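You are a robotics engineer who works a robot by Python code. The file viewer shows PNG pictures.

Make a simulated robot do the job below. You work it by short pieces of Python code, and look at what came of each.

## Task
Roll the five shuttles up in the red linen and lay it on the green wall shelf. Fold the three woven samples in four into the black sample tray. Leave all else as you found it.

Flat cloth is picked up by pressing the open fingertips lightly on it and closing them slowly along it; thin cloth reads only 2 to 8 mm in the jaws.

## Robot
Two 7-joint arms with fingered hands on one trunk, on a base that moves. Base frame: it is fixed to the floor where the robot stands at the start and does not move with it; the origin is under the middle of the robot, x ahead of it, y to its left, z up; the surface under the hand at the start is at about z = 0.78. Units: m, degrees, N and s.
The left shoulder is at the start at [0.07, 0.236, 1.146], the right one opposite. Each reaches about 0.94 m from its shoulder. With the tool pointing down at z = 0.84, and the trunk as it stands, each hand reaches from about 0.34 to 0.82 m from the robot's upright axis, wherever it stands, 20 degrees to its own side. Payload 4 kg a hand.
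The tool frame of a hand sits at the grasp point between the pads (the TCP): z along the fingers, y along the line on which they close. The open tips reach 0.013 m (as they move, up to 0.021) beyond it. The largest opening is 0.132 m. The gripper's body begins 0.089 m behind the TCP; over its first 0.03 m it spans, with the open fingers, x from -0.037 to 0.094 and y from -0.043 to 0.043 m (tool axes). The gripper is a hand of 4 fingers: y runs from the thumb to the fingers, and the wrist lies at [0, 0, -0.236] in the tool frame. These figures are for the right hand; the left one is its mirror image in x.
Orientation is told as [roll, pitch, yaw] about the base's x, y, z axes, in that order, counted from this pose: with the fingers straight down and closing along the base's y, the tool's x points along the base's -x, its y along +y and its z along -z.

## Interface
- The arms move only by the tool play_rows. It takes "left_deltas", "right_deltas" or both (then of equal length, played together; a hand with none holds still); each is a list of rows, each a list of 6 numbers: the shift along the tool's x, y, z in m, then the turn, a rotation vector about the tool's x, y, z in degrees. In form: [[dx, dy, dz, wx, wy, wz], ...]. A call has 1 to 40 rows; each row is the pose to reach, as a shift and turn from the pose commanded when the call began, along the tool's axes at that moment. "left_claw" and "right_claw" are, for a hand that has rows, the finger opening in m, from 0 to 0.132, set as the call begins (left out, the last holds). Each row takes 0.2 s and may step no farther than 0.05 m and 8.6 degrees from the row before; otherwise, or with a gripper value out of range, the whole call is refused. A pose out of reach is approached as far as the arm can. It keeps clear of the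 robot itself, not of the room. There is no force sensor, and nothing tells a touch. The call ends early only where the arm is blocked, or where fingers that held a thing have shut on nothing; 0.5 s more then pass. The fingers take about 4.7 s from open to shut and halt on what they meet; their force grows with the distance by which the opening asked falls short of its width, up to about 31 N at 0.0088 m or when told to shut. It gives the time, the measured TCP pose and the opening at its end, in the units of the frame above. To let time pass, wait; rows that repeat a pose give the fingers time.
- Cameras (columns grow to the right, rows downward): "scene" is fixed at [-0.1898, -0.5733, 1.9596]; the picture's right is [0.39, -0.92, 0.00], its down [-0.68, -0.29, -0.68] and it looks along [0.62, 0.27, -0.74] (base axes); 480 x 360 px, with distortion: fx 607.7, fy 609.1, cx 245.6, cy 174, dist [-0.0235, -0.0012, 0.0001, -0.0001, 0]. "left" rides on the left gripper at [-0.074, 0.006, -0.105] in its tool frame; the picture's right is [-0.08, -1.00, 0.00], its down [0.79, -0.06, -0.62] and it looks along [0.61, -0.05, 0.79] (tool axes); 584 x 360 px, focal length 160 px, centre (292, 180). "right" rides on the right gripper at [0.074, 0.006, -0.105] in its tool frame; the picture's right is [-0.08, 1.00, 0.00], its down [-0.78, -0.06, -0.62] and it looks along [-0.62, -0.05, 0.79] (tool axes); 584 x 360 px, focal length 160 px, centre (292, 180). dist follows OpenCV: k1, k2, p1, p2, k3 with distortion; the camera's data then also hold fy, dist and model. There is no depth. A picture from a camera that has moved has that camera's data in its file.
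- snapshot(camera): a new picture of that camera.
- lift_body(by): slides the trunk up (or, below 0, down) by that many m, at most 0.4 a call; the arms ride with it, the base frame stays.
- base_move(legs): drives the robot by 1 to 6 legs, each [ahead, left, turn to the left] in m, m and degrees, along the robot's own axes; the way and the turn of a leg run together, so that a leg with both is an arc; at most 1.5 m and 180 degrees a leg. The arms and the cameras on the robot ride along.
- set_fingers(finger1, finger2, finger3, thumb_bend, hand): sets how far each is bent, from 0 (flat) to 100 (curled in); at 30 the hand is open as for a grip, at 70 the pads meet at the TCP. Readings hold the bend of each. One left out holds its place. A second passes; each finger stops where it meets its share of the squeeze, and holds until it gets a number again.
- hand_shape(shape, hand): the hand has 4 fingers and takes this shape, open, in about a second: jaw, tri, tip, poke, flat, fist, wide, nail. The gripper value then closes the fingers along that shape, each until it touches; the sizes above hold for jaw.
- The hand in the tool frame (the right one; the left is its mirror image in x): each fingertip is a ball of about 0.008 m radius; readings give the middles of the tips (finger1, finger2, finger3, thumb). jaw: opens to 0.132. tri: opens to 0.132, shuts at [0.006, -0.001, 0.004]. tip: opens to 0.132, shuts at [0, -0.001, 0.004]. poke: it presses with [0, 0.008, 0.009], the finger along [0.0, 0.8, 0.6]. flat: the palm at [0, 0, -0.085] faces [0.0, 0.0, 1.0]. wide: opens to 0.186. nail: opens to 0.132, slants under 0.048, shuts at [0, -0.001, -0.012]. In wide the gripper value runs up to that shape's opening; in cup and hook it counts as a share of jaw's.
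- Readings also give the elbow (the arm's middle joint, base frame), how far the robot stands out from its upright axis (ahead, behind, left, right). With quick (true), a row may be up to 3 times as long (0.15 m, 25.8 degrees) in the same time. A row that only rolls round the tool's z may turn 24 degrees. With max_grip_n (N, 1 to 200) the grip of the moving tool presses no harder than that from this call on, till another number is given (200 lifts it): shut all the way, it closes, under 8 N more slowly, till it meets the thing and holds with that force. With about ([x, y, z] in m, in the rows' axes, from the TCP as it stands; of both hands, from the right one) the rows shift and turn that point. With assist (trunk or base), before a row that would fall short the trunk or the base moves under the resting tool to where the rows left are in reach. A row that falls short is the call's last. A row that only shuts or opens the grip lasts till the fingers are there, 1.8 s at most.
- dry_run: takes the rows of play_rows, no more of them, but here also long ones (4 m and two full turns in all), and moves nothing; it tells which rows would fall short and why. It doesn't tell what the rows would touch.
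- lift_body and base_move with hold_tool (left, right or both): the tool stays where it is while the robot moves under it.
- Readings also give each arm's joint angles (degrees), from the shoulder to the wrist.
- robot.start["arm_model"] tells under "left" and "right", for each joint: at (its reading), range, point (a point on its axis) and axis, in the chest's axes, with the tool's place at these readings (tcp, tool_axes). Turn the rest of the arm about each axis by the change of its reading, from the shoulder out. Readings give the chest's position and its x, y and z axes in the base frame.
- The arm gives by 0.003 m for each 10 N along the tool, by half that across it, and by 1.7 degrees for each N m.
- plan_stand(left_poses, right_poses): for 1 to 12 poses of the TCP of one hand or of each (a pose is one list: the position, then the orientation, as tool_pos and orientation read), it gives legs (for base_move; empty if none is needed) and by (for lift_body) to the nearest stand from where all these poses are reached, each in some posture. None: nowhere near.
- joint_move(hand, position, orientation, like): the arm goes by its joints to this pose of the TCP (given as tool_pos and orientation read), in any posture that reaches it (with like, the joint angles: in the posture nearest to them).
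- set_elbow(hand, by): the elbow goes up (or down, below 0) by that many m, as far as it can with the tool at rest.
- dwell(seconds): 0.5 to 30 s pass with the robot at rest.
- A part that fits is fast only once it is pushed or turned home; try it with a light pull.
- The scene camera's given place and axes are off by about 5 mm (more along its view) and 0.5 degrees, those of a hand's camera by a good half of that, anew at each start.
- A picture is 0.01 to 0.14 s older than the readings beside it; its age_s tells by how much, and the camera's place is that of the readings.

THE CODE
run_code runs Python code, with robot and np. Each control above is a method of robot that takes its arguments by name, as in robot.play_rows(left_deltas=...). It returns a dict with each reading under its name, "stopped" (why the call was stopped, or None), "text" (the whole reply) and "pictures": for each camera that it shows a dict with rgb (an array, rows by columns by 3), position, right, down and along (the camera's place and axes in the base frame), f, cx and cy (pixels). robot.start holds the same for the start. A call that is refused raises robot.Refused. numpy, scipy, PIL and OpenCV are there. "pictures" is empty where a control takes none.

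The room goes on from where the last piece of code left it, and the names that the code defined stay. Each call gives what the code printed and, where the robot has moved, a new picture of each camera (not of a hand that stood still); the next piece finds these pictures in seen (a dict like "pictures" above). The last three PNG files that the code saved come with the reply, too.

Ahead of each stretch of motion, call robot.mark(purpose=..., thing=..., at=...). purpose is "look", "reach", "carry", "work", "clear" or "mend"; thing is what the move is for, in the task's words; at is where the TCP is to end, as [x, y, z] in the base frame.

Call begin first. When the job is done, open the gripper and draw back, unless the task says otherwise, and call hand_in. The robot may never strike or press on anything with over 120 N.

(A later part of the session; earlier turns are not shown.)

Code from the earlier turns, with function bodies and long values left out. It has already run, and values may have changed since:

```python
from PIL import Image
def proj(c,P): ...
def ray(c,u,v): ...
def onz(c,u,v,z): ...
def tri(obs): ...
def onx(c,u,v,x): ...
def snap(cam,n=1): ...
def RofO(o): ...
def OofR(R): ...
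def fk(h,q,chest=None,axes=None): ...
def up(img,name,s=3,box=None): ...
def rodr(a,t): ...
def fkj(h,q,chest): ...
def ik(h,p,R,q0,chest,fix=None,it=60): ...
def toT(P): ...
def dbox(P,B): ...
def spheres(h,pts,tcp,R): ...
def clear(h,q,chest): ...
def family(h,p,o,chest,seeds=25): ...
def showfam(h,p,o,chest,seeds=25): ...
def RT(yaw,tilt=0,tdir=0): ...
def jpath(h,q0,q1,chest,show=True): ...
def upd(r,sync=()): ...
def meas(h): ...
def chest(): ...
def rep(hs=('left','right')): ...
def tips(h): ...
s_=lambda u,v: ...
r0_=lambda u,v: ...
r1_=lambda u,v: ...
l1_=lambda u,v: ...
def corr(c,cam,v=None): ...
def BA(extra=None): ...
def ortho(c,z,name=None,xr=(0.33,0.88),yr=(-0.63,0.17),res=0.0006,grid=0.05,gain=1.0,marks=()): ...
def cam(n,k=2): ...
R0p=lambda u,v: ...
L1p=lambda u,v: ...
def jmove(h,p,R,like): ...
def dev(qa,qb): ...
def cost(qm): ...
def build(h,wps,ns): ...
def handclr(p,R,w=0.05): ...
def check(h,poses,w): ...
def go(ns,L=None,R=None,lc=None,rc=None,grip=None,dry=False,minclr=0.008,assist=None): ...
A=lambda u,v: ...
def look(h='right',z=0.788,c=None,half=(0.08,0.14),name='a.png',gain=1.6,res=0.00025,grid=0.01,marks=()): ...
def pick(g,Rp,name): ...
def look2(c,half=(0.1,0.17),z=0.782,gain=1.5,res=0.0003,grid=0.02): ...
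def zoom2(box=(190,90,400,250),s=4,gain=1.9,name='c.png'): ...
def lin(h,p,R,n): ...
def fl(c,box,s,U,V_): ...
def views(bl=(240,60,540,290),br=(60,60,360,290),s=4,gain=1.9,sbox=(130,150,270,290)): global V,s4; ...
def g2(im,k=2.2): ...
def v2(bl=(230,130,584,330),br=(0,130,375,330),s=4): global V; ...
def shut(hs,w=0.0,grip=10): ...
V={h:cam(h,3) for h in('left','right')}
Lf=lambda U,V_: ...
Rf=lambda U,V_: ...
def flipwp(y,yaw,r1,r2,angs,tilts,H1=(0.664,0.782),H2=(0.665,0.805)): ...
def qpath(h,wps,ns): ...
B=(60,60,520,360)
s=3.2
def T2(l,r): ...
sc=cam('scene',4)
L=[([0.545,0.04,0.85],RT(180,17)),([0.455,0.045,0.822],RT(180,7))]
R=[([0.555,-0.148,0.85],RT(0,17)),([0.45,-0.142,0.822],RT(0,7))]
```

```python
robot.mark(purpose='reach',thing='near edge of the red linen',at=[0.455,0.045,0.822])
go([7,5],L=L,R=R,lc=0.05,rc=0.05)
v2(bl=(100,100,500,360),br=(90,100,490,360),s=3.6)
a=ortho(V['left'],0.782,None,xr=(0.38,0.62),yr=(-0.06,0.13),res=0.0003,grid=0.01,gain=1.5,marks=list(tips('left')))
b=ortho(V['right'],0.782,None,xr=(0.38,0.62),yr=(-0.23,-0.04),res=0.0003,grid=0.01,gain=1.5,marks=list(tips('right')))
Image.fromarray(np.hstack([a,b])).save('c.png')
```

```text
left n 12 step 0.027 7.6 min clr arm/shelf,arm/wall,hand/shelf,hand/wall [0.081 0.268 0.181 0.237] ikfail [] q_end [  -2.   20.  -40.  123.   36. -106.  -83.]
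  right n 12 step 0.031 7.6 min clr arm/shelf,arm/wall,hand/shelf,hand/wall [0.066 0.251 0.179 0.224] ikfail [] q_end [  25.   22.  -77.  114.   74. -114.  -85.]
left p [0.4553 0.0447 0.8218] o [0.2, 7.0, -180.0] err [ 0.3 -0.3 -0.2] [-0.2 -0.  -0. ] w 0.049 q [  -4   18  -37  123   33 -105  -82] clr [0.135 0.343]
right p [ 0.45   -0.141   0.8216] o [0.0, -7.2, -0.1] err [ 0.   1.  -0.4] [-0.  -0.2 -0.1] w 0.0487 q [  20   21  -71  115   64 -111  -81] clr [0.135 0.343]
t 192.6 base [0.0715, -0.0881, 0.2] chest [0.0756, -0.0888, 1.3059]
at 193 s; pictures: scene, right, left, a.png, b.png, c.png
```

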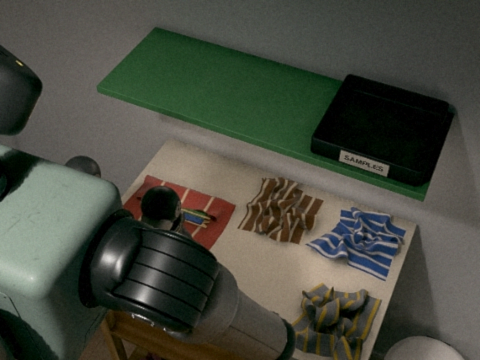

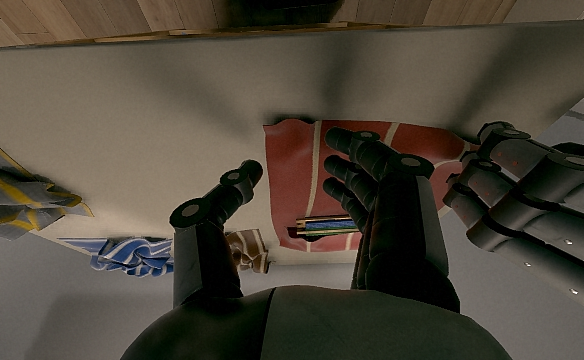

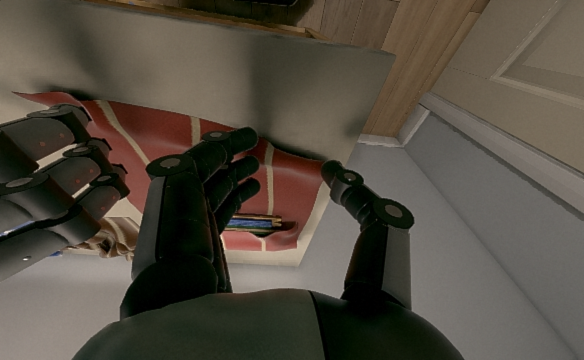

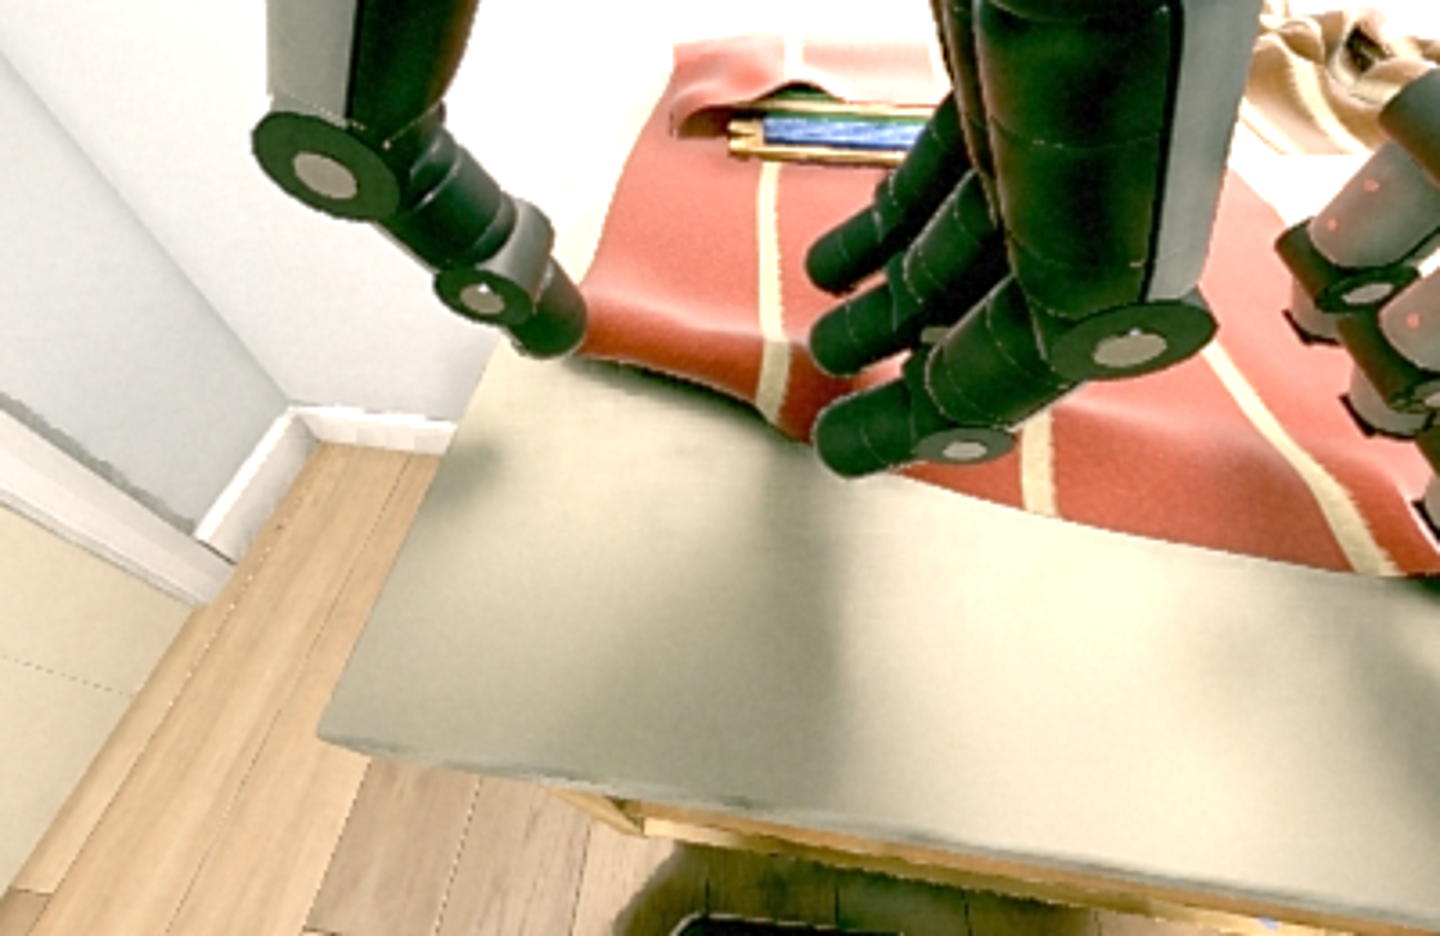

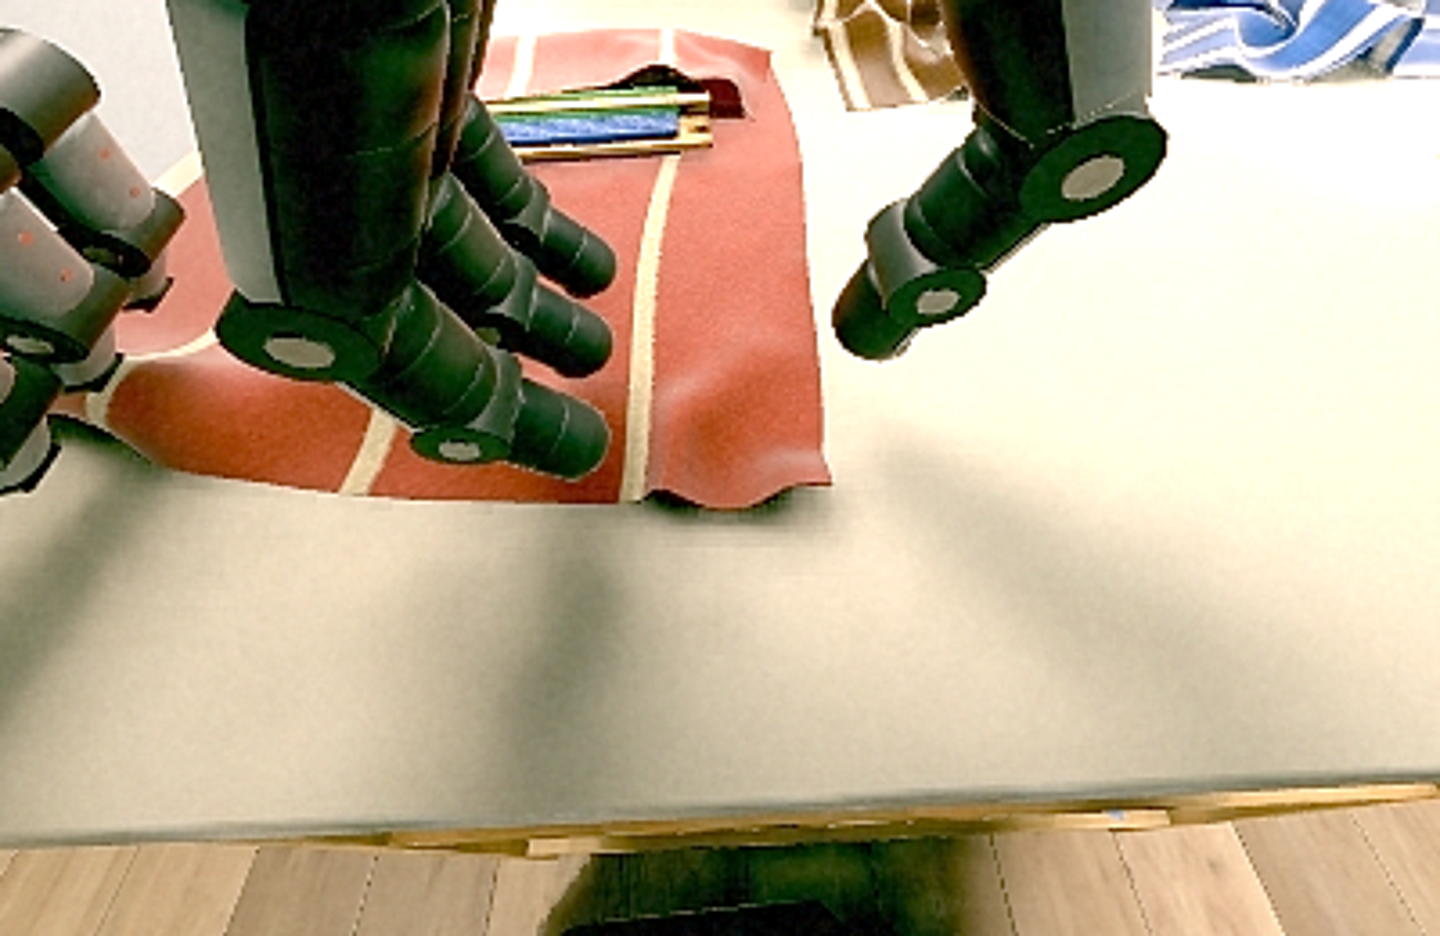

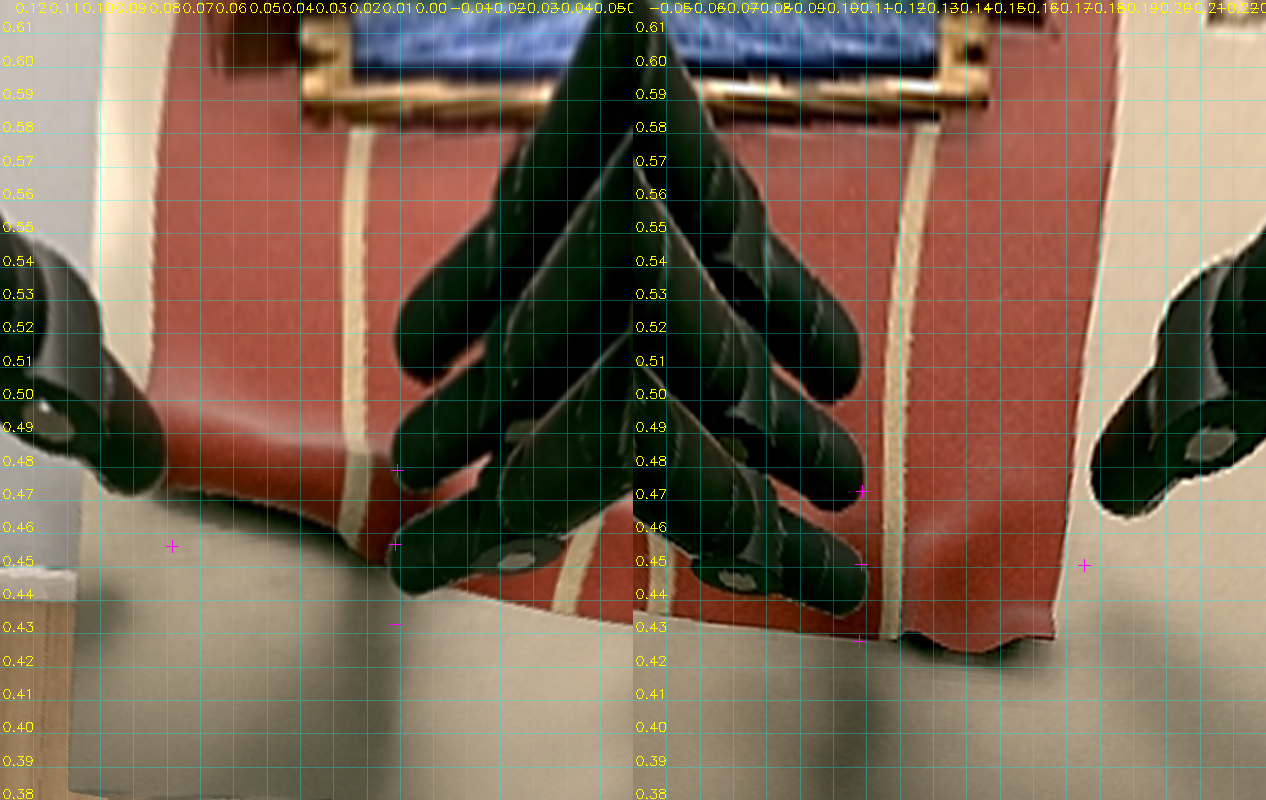

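```python
robot.mark(purpose='mend',thing='curled corner of the red linen',at=[0.548,0.036,0.80])
Rl=RT(180,12,-90)
L=[([0.505,0.038,0.814],Rl),([0.517,0.036,0.7997],Rl),([0.548,0.036,0.7997],Rl)]
R=[([0.44,-0.135,0.812],RT(0,4)),([0.434,-0.131,0.806],RT(0,2)),None]
go([3,2,3],L=L,R=R)
v2(bl=(100,100,500,360),br=(0,100,400,360),s=3.6)
a=ortho(V['left'],0.782,'c.png',xr=(0.40,0.62),yr=(-0.08,0.13),res=0.0003,grid=0.01,gain=1.5,marks=list(tips('left')))
```

```text
left n 8 step 0.023 6.7 min clr arm/shelf,arm/wall,hand/shelf,hand/wall [0.06  0.239 0.219 0.247] ikfail [] q_end [   6.   -3.  -14.  100.   36. -107. -110.]
  right n 8 step 0.007 1.3 min clr arm/shelf,arm/wall,hand/shelf,hand/wall [0.133 0.342 0.239 0.339] ikfail [] q_end [  18.   18.  -69.  112.   65. -114.  -85.]
left p [0.5484 0.0358 0.8012] o [12.0, -0.1, -179.8] err [ 0.4 -0.2  1.5] [-0.   0.1  0.2] w 0.0493 q [   6   -4  -13  101   34 -107 -109] clr [0.057 0.24 ]
right p [ 0.4339 -0.1307  0.8065] o [0.1, -2.0, -0.1] err [-0.1  0.3  0.5] [ 0.1 -0.  -0.1] w 0.0487 q [  16   18  -67  112   61 -113  -82] clr [0.137 0.351]
t 194.7 base [0.0715, -0.0881, 0.2] chest [0.0753, -0.0893, 1.3058]
at 195 s; pictures: scene, right, left, a.png, b.png, c.png
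```

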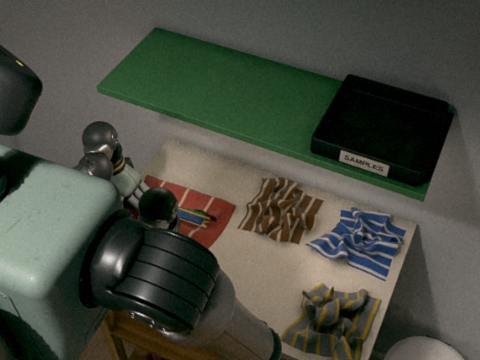

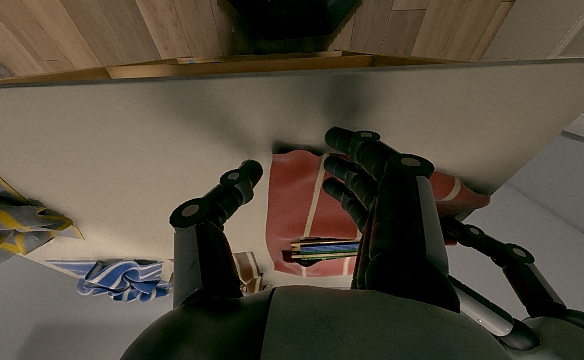

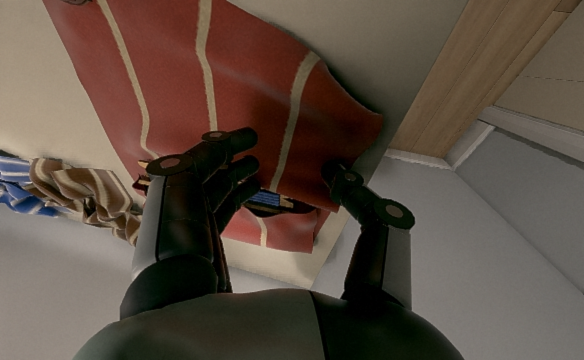

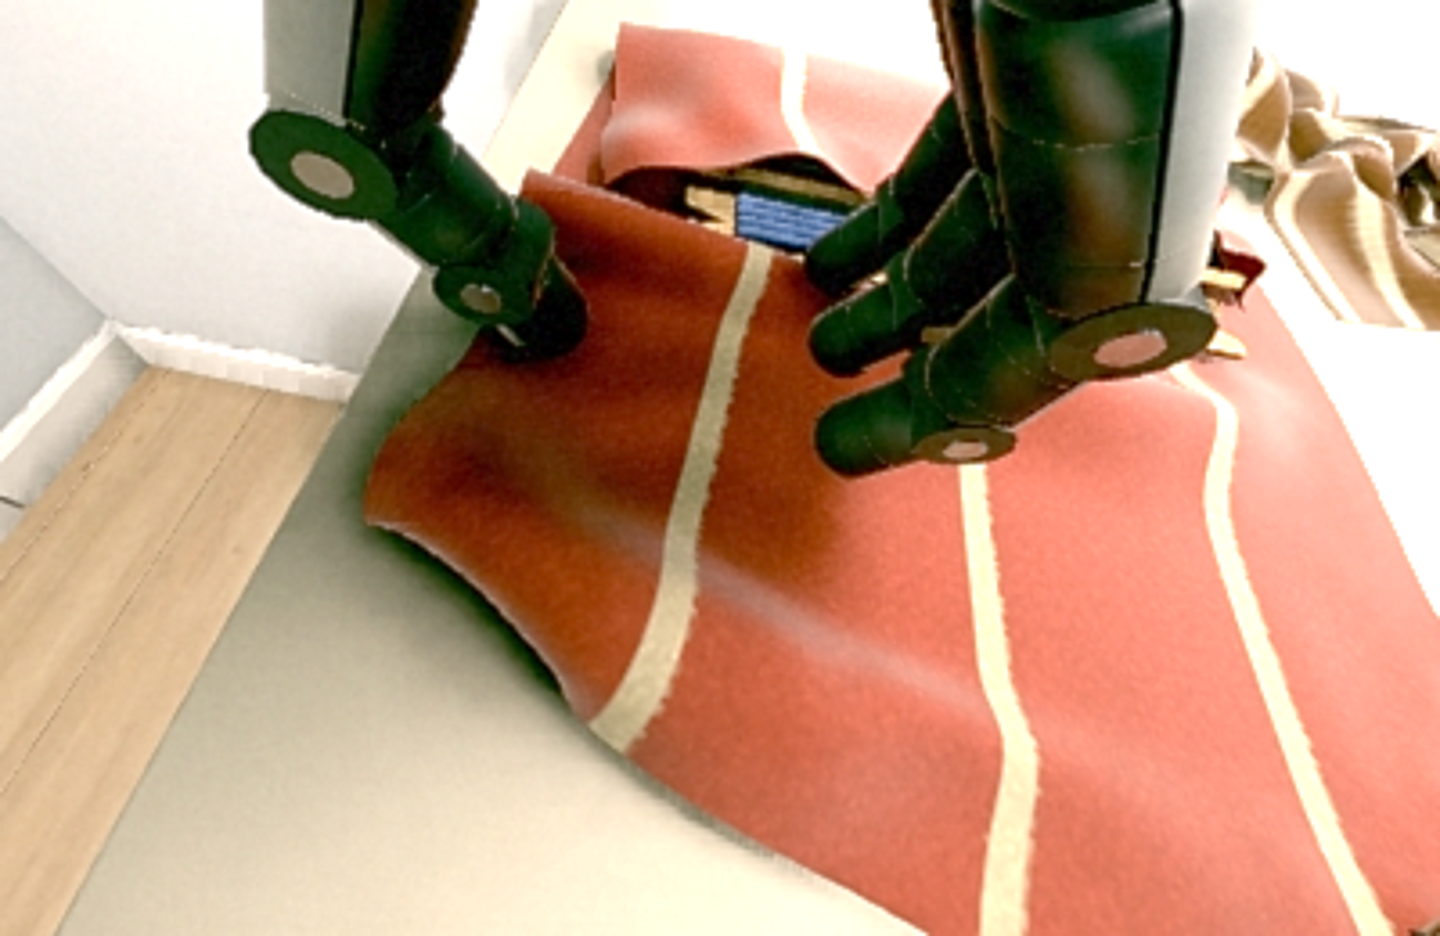

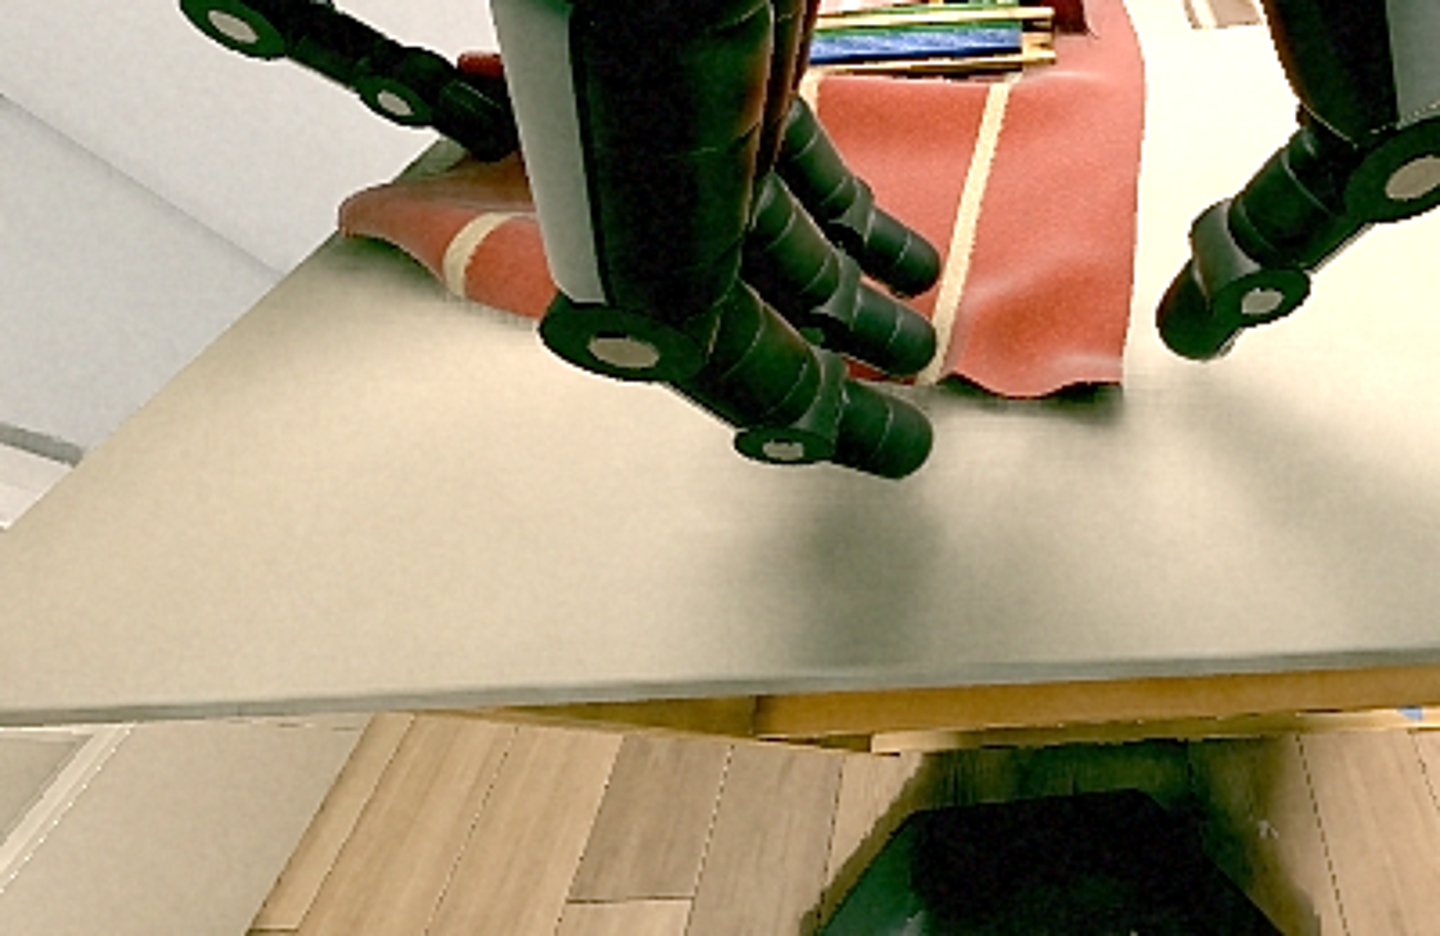

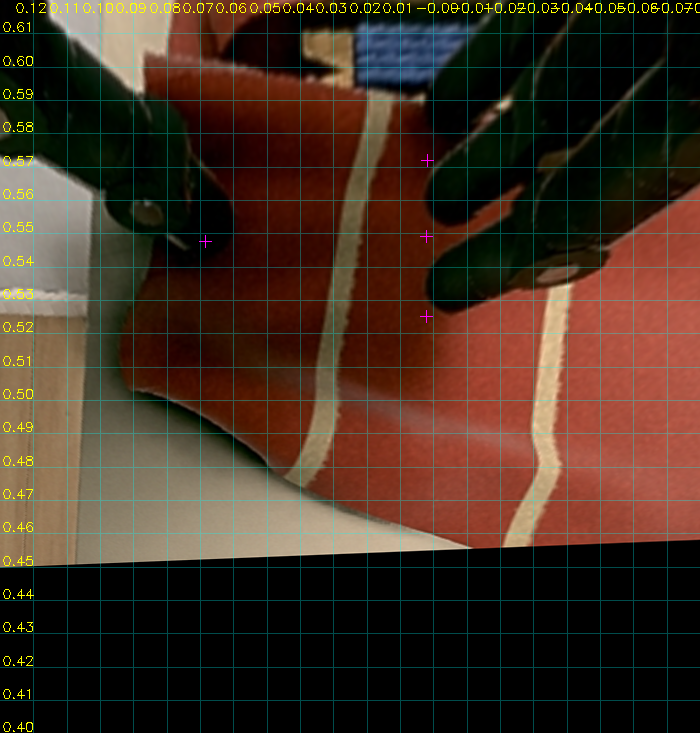

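```python
robot.mark(purpose='reach',thing='near edge of the red linen',at=[0.478,0.038,0.815])
L=[([0.545,0.037,0.818],RT(176,9,-90)),([0.478,0.038,0.818],RT(160,3))]
go([2,4],L=L)
v2(bl=(100,100,500,360),br=(90,100,490,360),s=3.6)
a=ortho(V['left'],0.782,None,xr=(0.38,0.62),yr=(-0.06,0.13),res=0.0003,grid=0.01,gain=1.5,marks=list(tips('left')))
b=ortho(V['right'],0.782,None,xr=(0.38,0.62),yr=(-0.23,-0.04),res=0.0003,grid=0.01,gain=1.5,marks=list(tips('right')))
Image.fromarray(np.hstack([a,b])).save('c.png')
```

```text
left n 6 step 0.023 6.3 min clr arm/shelf,arm/wall,hand/shelf,hand/wall [0.043 0.24  0.211 0.249] ikfail [] q_end [  -0.   12.  -32.  116.   27. -109. -102.]
left p [0.4789 0.0379 0.8182] o [-0.7, 2.8, 160.1] err [ 0.9 -0.1  0.2] [-0.3  0.1  0.1] w 0.0499 q [   0   12  -32  116   28 -109 -104] clr [0.099 0.313]
t 197.0 base [0.0715, -0.0881, 0.2] chest [0.0753, -0.0889, 1.3063]
at 197 s; pictures: scene, left, a.png, b.png, c.png
```

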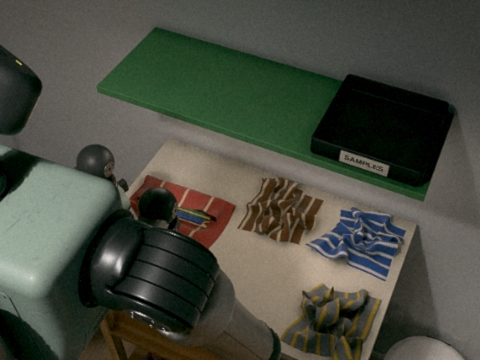

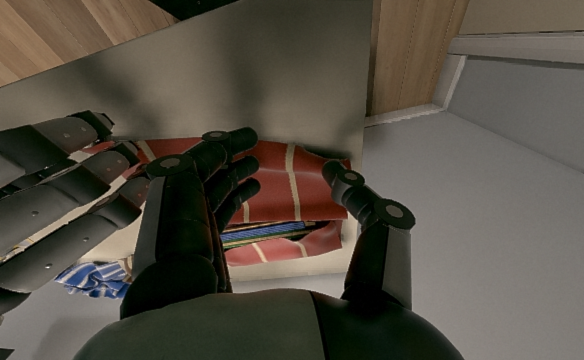

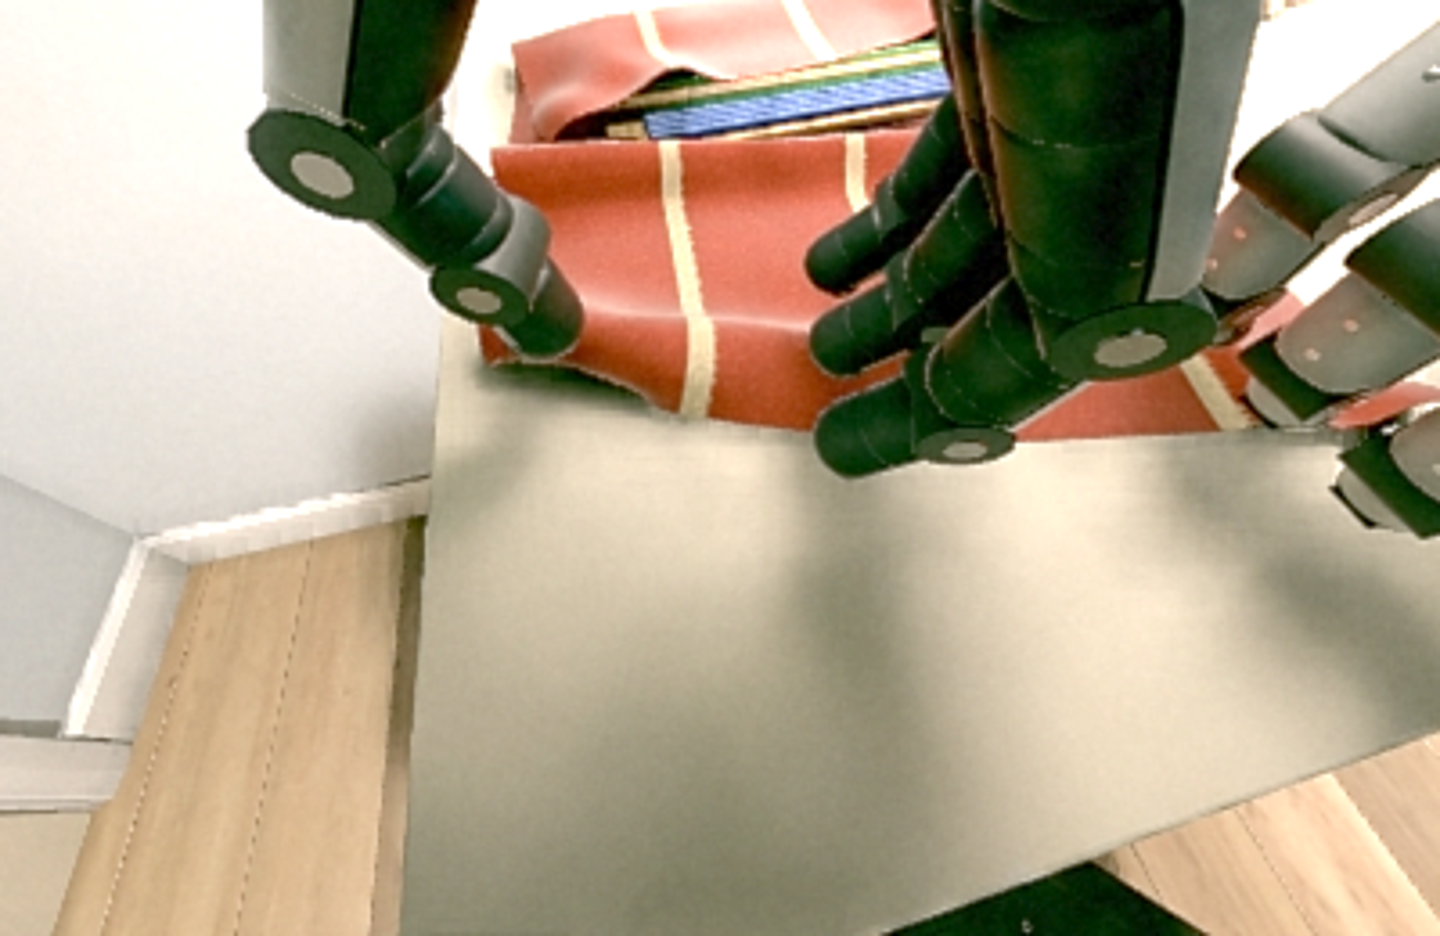

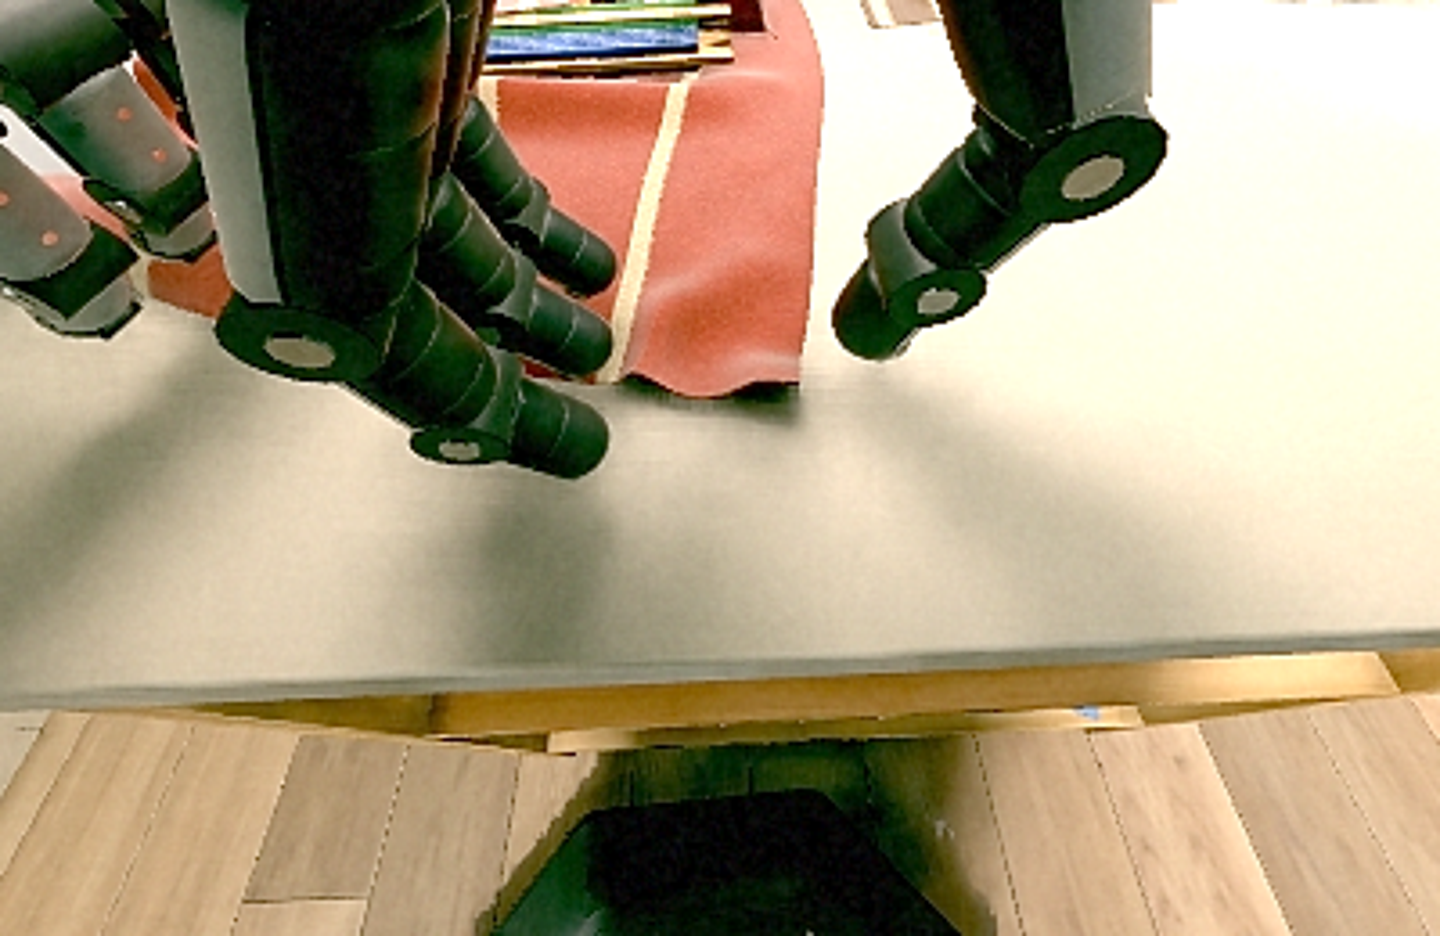

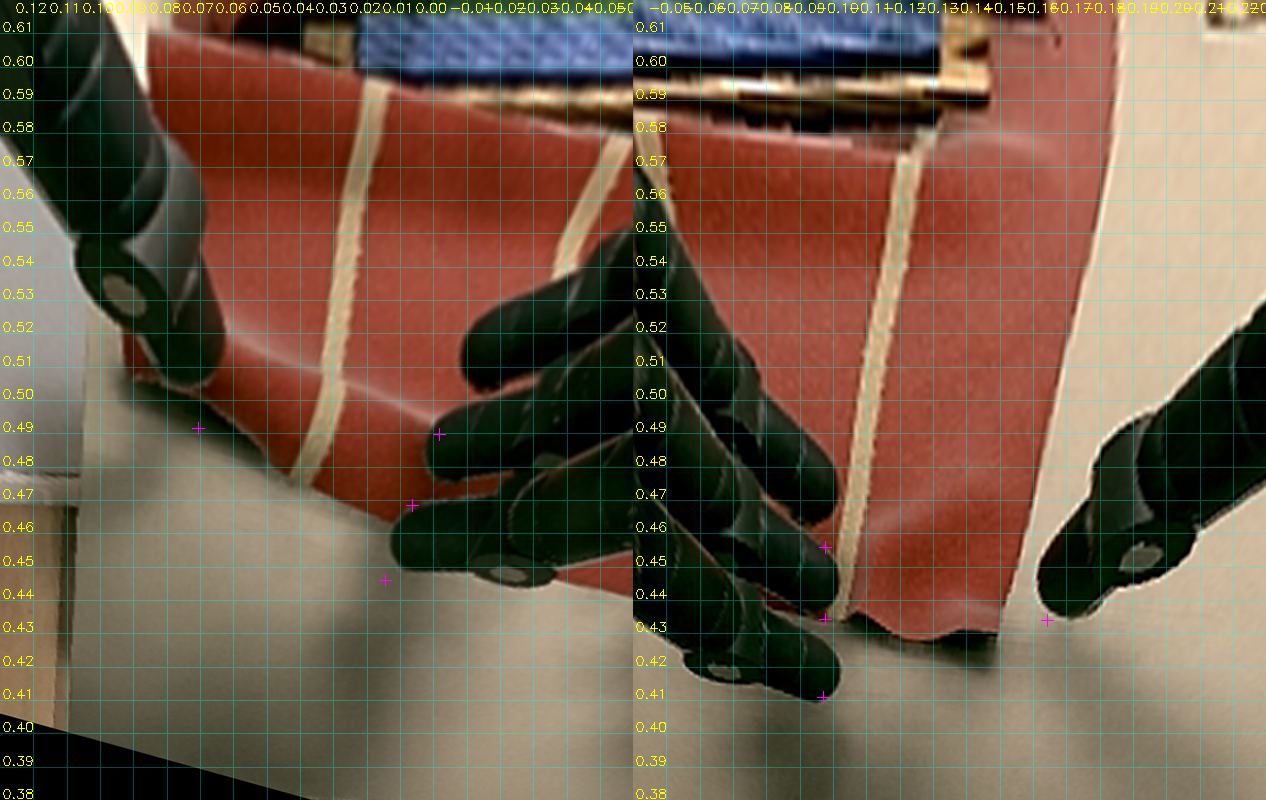

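```python
robot.mark(purpose='reach',thing='near edge of the red linen',at=[0.485,0.053,0.792])
L=[([0.486,0.053,0.803],RT(156)),([0.4855,0.053,0.7918],RT(156))]
R=[([0.440,-0.111,0.800],RT(-8)),([0.440,-0.111,0.7918],RT(-8))]
go([3,2],L=L,R=R)
v2(bl=(180,120,440,300),br=(150,120,410,300),s=4.5)
```

```text
left n 5 step 0.010 2.4 min clr arm/shelf,arm/wall,hand/shelf,hand/wall [0.092 0.301 0.228 0.296] ikfail [] q_end [  -1.    9.  -27.  110.   27. -108. -112.]
  right n 5 step 0.010 4.0 min clr arm/shelf,arm/wall,hand/shelf,hand/wall [0.126 0.341 0.257 0.346] ikfail [] q_end [  16.   13.  -65.  106.   62. -113.  -79.]
left p [0.4864 0.0533 0.7941] o [0.0, 0.1, 156.0] err [0.9 0.3 2.3] [-0.  -0.1 -0. ] w 0.05 q [   0    9  -27  111   27 -108 -113] clr [0.097 0.302]
right p [ 0.4398 -0.1099  0.7936] o [0.1, 0.1, -8.0] err [-0.2  1.1  1.8] [ 0.1  0.1 -0. ] w 0.049 q [  15   12  -63  106   59 -112  -76] clr [0.131 0.343]
t 198.5 base [0.0715, -0.0881, 0.2] chest [0.0743, -0.0889, 1.3056]
at 198 s; pictures: scene, right, left, a.png, b.png
```

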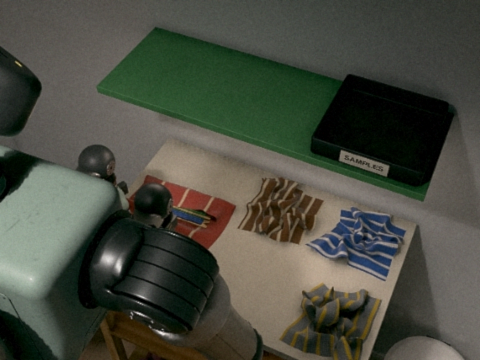

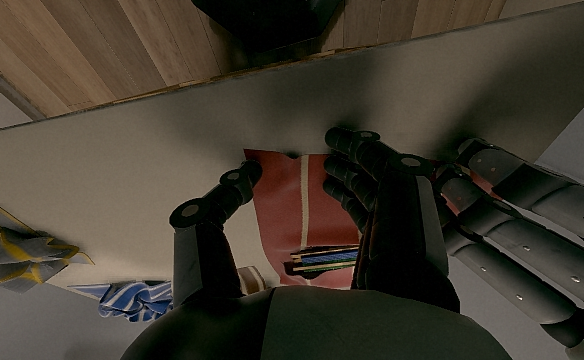

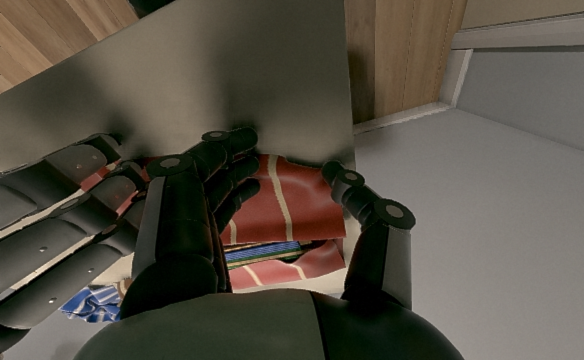

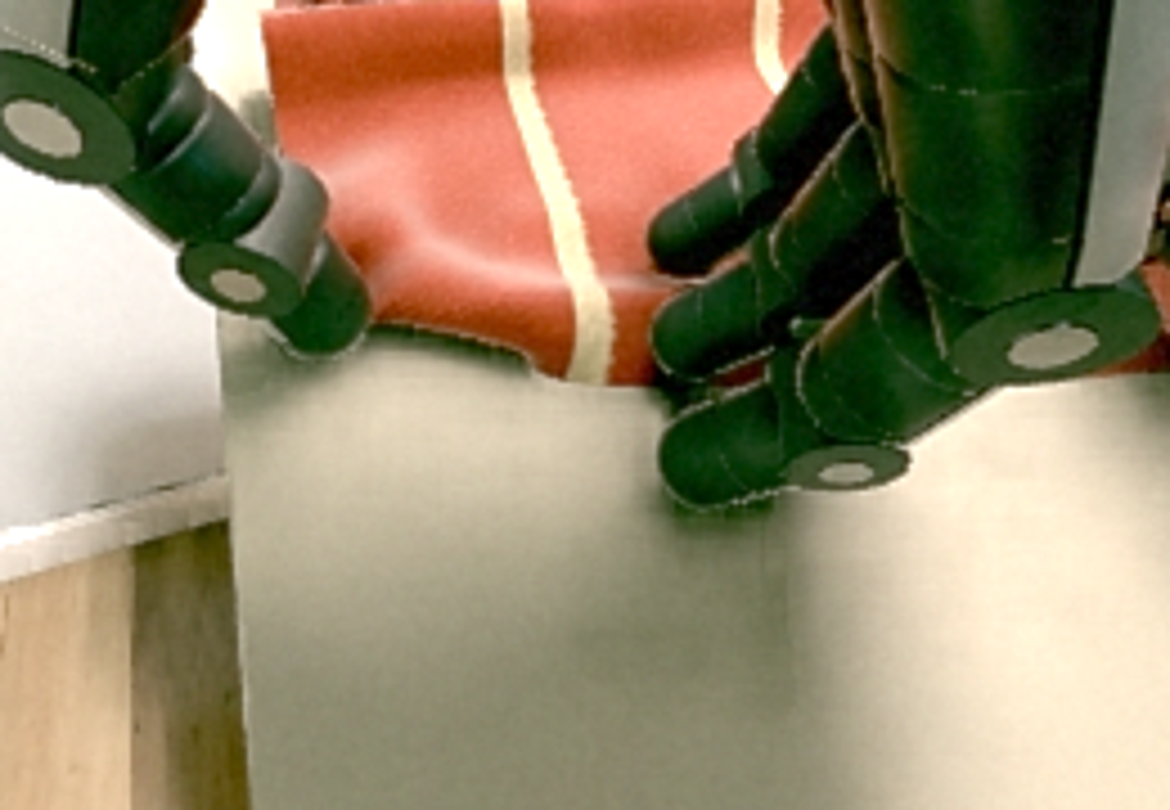

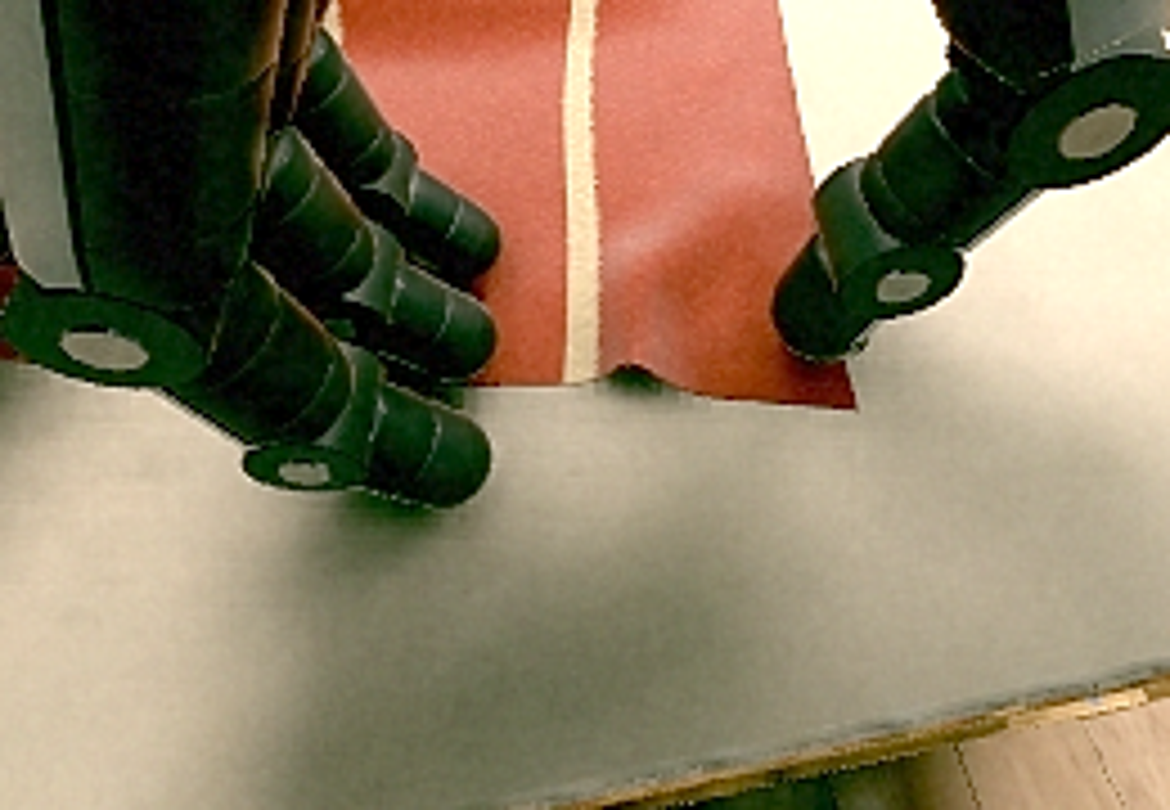

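```python
L=[([0.4865,0.0525,0.803],RT(152)),([0.489,0.0514,0.802],RT(145)),([0.4885,0.0514,0.7918],RT(145))]
R=[([0.439,-0.111,0.798],RT(-9)),([0.435,-0.110,0.798],RT(-12)),([0.435,-0.110,0.7918],RT(-12))]
go([1,2,2],L=L,R=R)
v2(bl=(180,120,440,300),br=(150,120,410,300),s=4.5)
```

```text
left n 5 step 0.011 4.4 min clr arm/shelf,arm/wall,hand/shelf,hand/wall [0.09  0.298 0.238 0.288] ikfail [] q_end [  -1.    8.  -26.  110.   24. -107. -122.]
  right n 5 step 0.006 1.8 min clr arm/shelf,arm/wall,hand/shelf,hand/wall [0.128 0.342 0.26  0.347] ikfail [] q_end [  15.   13.  -64.  106.   60. -112.  -73.]
left p [0.4897 0.0519 0.794 ] o [-0.1, 0.0, 144.9] err [1.2 0.5 2.2] [ 0.1 -0.1 -0.1] w 0.0496 q [  -1    8  -26  110   23 -108 -121] clr [0.095 0.298]
right p [ 0.4346 -0.1097  0.7938] o [-0.2, -0.1, -12.0] err [-0.4  0.3  2. ] [-0.2 -0.1 -0. ] w 0.0493 q [  15   13  -65  107   59 -112  -71] clr [0.136 0.348]
t 199.9 base [0.0715, -0.0881, 0.2] chest [0.0745, -0.0888, 1.3056]
at 200 s; pictures: scene, right, left, a.png, b.png
```

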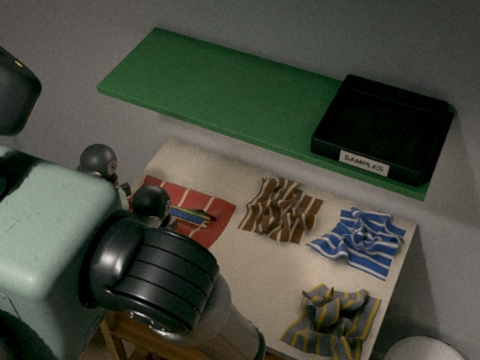

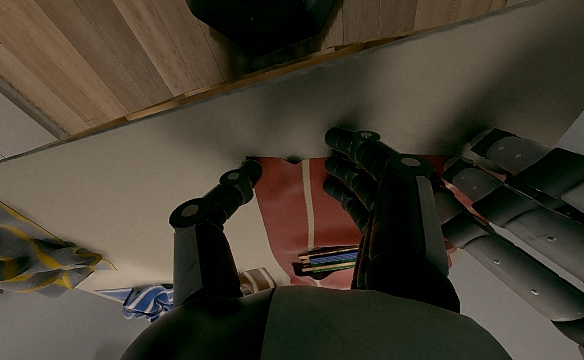

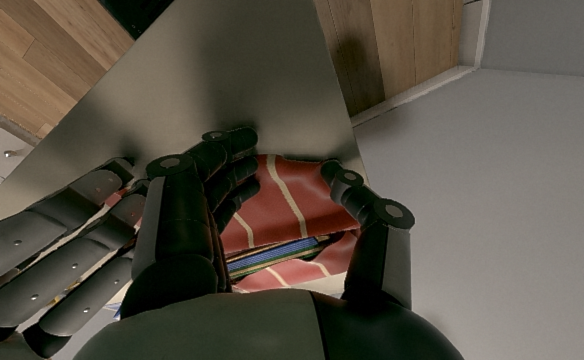

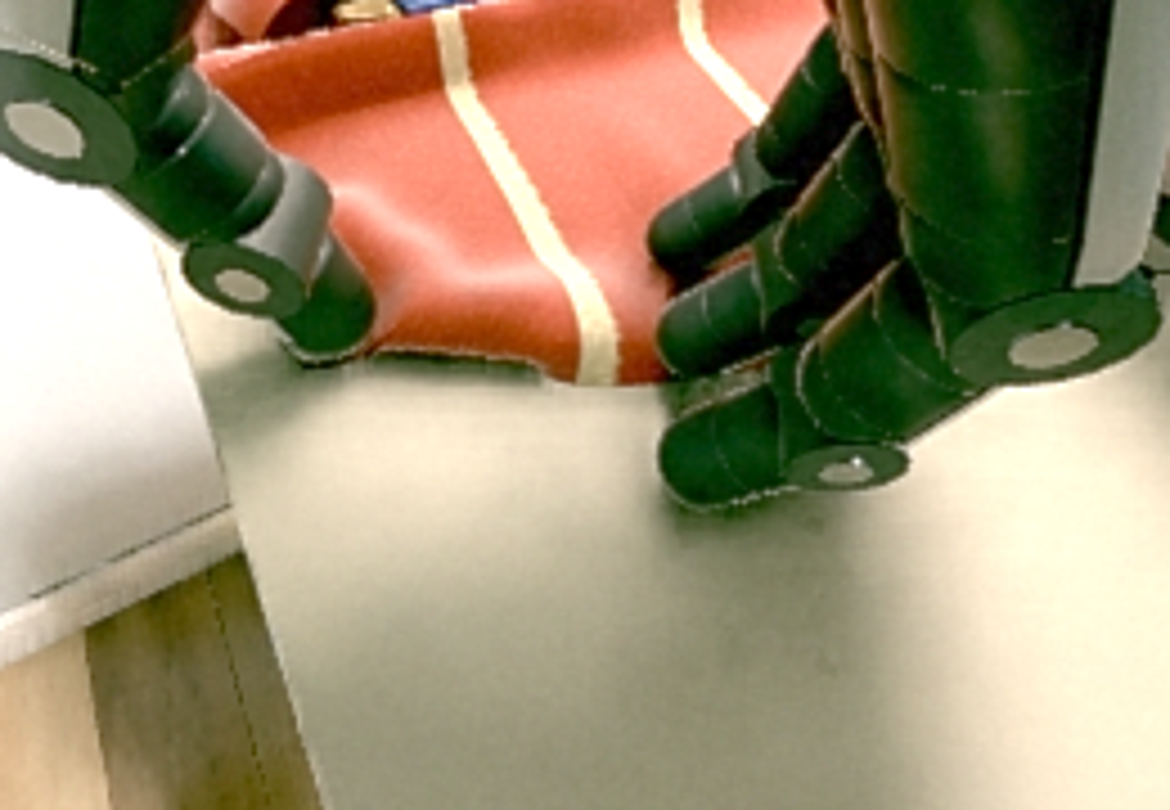

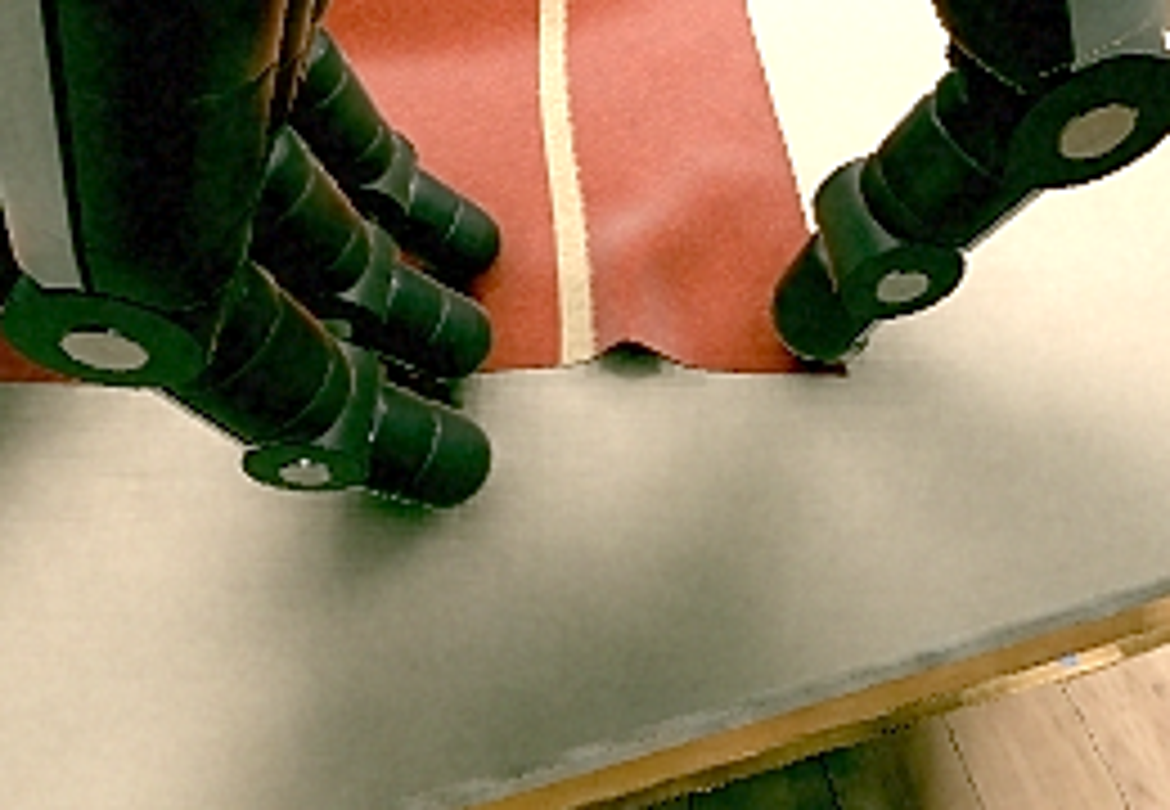

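```python
robot.mark(purpose='work',thing='near edge of the red linen',at=[0.479,0.034,0.792])
go([1]*9,L=lin('left',[0.479,0.034,0.7920],RT(145),9),R=lin('right',[0.4375,-0.099,0.7918],RT(-12),9),lc=0.0,rc=0.0,grip=10)
shut(['left','right'])
v2(bl=(180,120,440,300),br=(150,120,410,300),s=4.5)
```

```text
left n 9 step 0.002 0.0 min clr arm/shelf,arm/wall,hand/shelf,hand/wall [0.098 0.299 0.248 0.29 ] ikfail [] q_end [  -1.    8.  -29.  111.   23. -107. -118.]
  right n 9 step 0.001 0.0 min clr arm/shelf,arm/wall,hand/shelf,hand/wall [0.133 0.344 0.266 0.347] ikfail [] q_end [  15.   11.  -65.  105.   59. -112.  -72.]
left p [0.4808 0.034  0.795 ] o [0.0, 0.0, 144.9] err [1.8 0.  3. ] [-0.  -0.  -0.1] w 0.0 q [  -1    8  -28  111   23 -108 -118] clr [0.1   0.306]
right p [ 0.4375 -0.0978  0.7939] o [-0.1, -0.1, -12.0] err [0.  1.2 2.1] [-0.1 -0.1 -0. ] w 0.0 q [  16   11  -65  105   59 -112  -70] clr [0.134 0.346]
t 202.2 base [0.0715, -0.0881, 0.2] chest [0.0746, -0.0886, 1.3054]
left p [0.481  0.0337 0.7951] o [0.1, 0.0, 144.8] err [ 2.  -0.3  3.1] [-0.1  0.1 -0.2] w 0.0 q [  -1    8  -28  111   23 -108 -118] clr [0.1   0.307]
right p [ 0.4374 -0.0977  0.7927] o [-0.1, 0.0, -12.0] err [-0.1  1.3  0.9] [-0.1  0.  -0. ] w 0.0 q [  16   11  -65  105   59 -112  -71] clr [0.133 0.346]
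t 202.9 base [0.0715, -0.0881, 0.2] chest [0.075, -0.0887, 1.3053]
[[-0.023, -0.0046, 0.0025], [0.0001, 0.0108, 0.0057], [0.0228, -0.0019, 0.0043], [-0.0001, -0.0091, 0.0032]]
[[0.0227, -0.005, 0.0025], [0.0, 0.0147, 0.0042], [-0.0229, -0.003, 0.0045], [0.0004, 0.0011, 0.0006]]
at 203 s; pictures: scene, right, left, a.png, b.png
```

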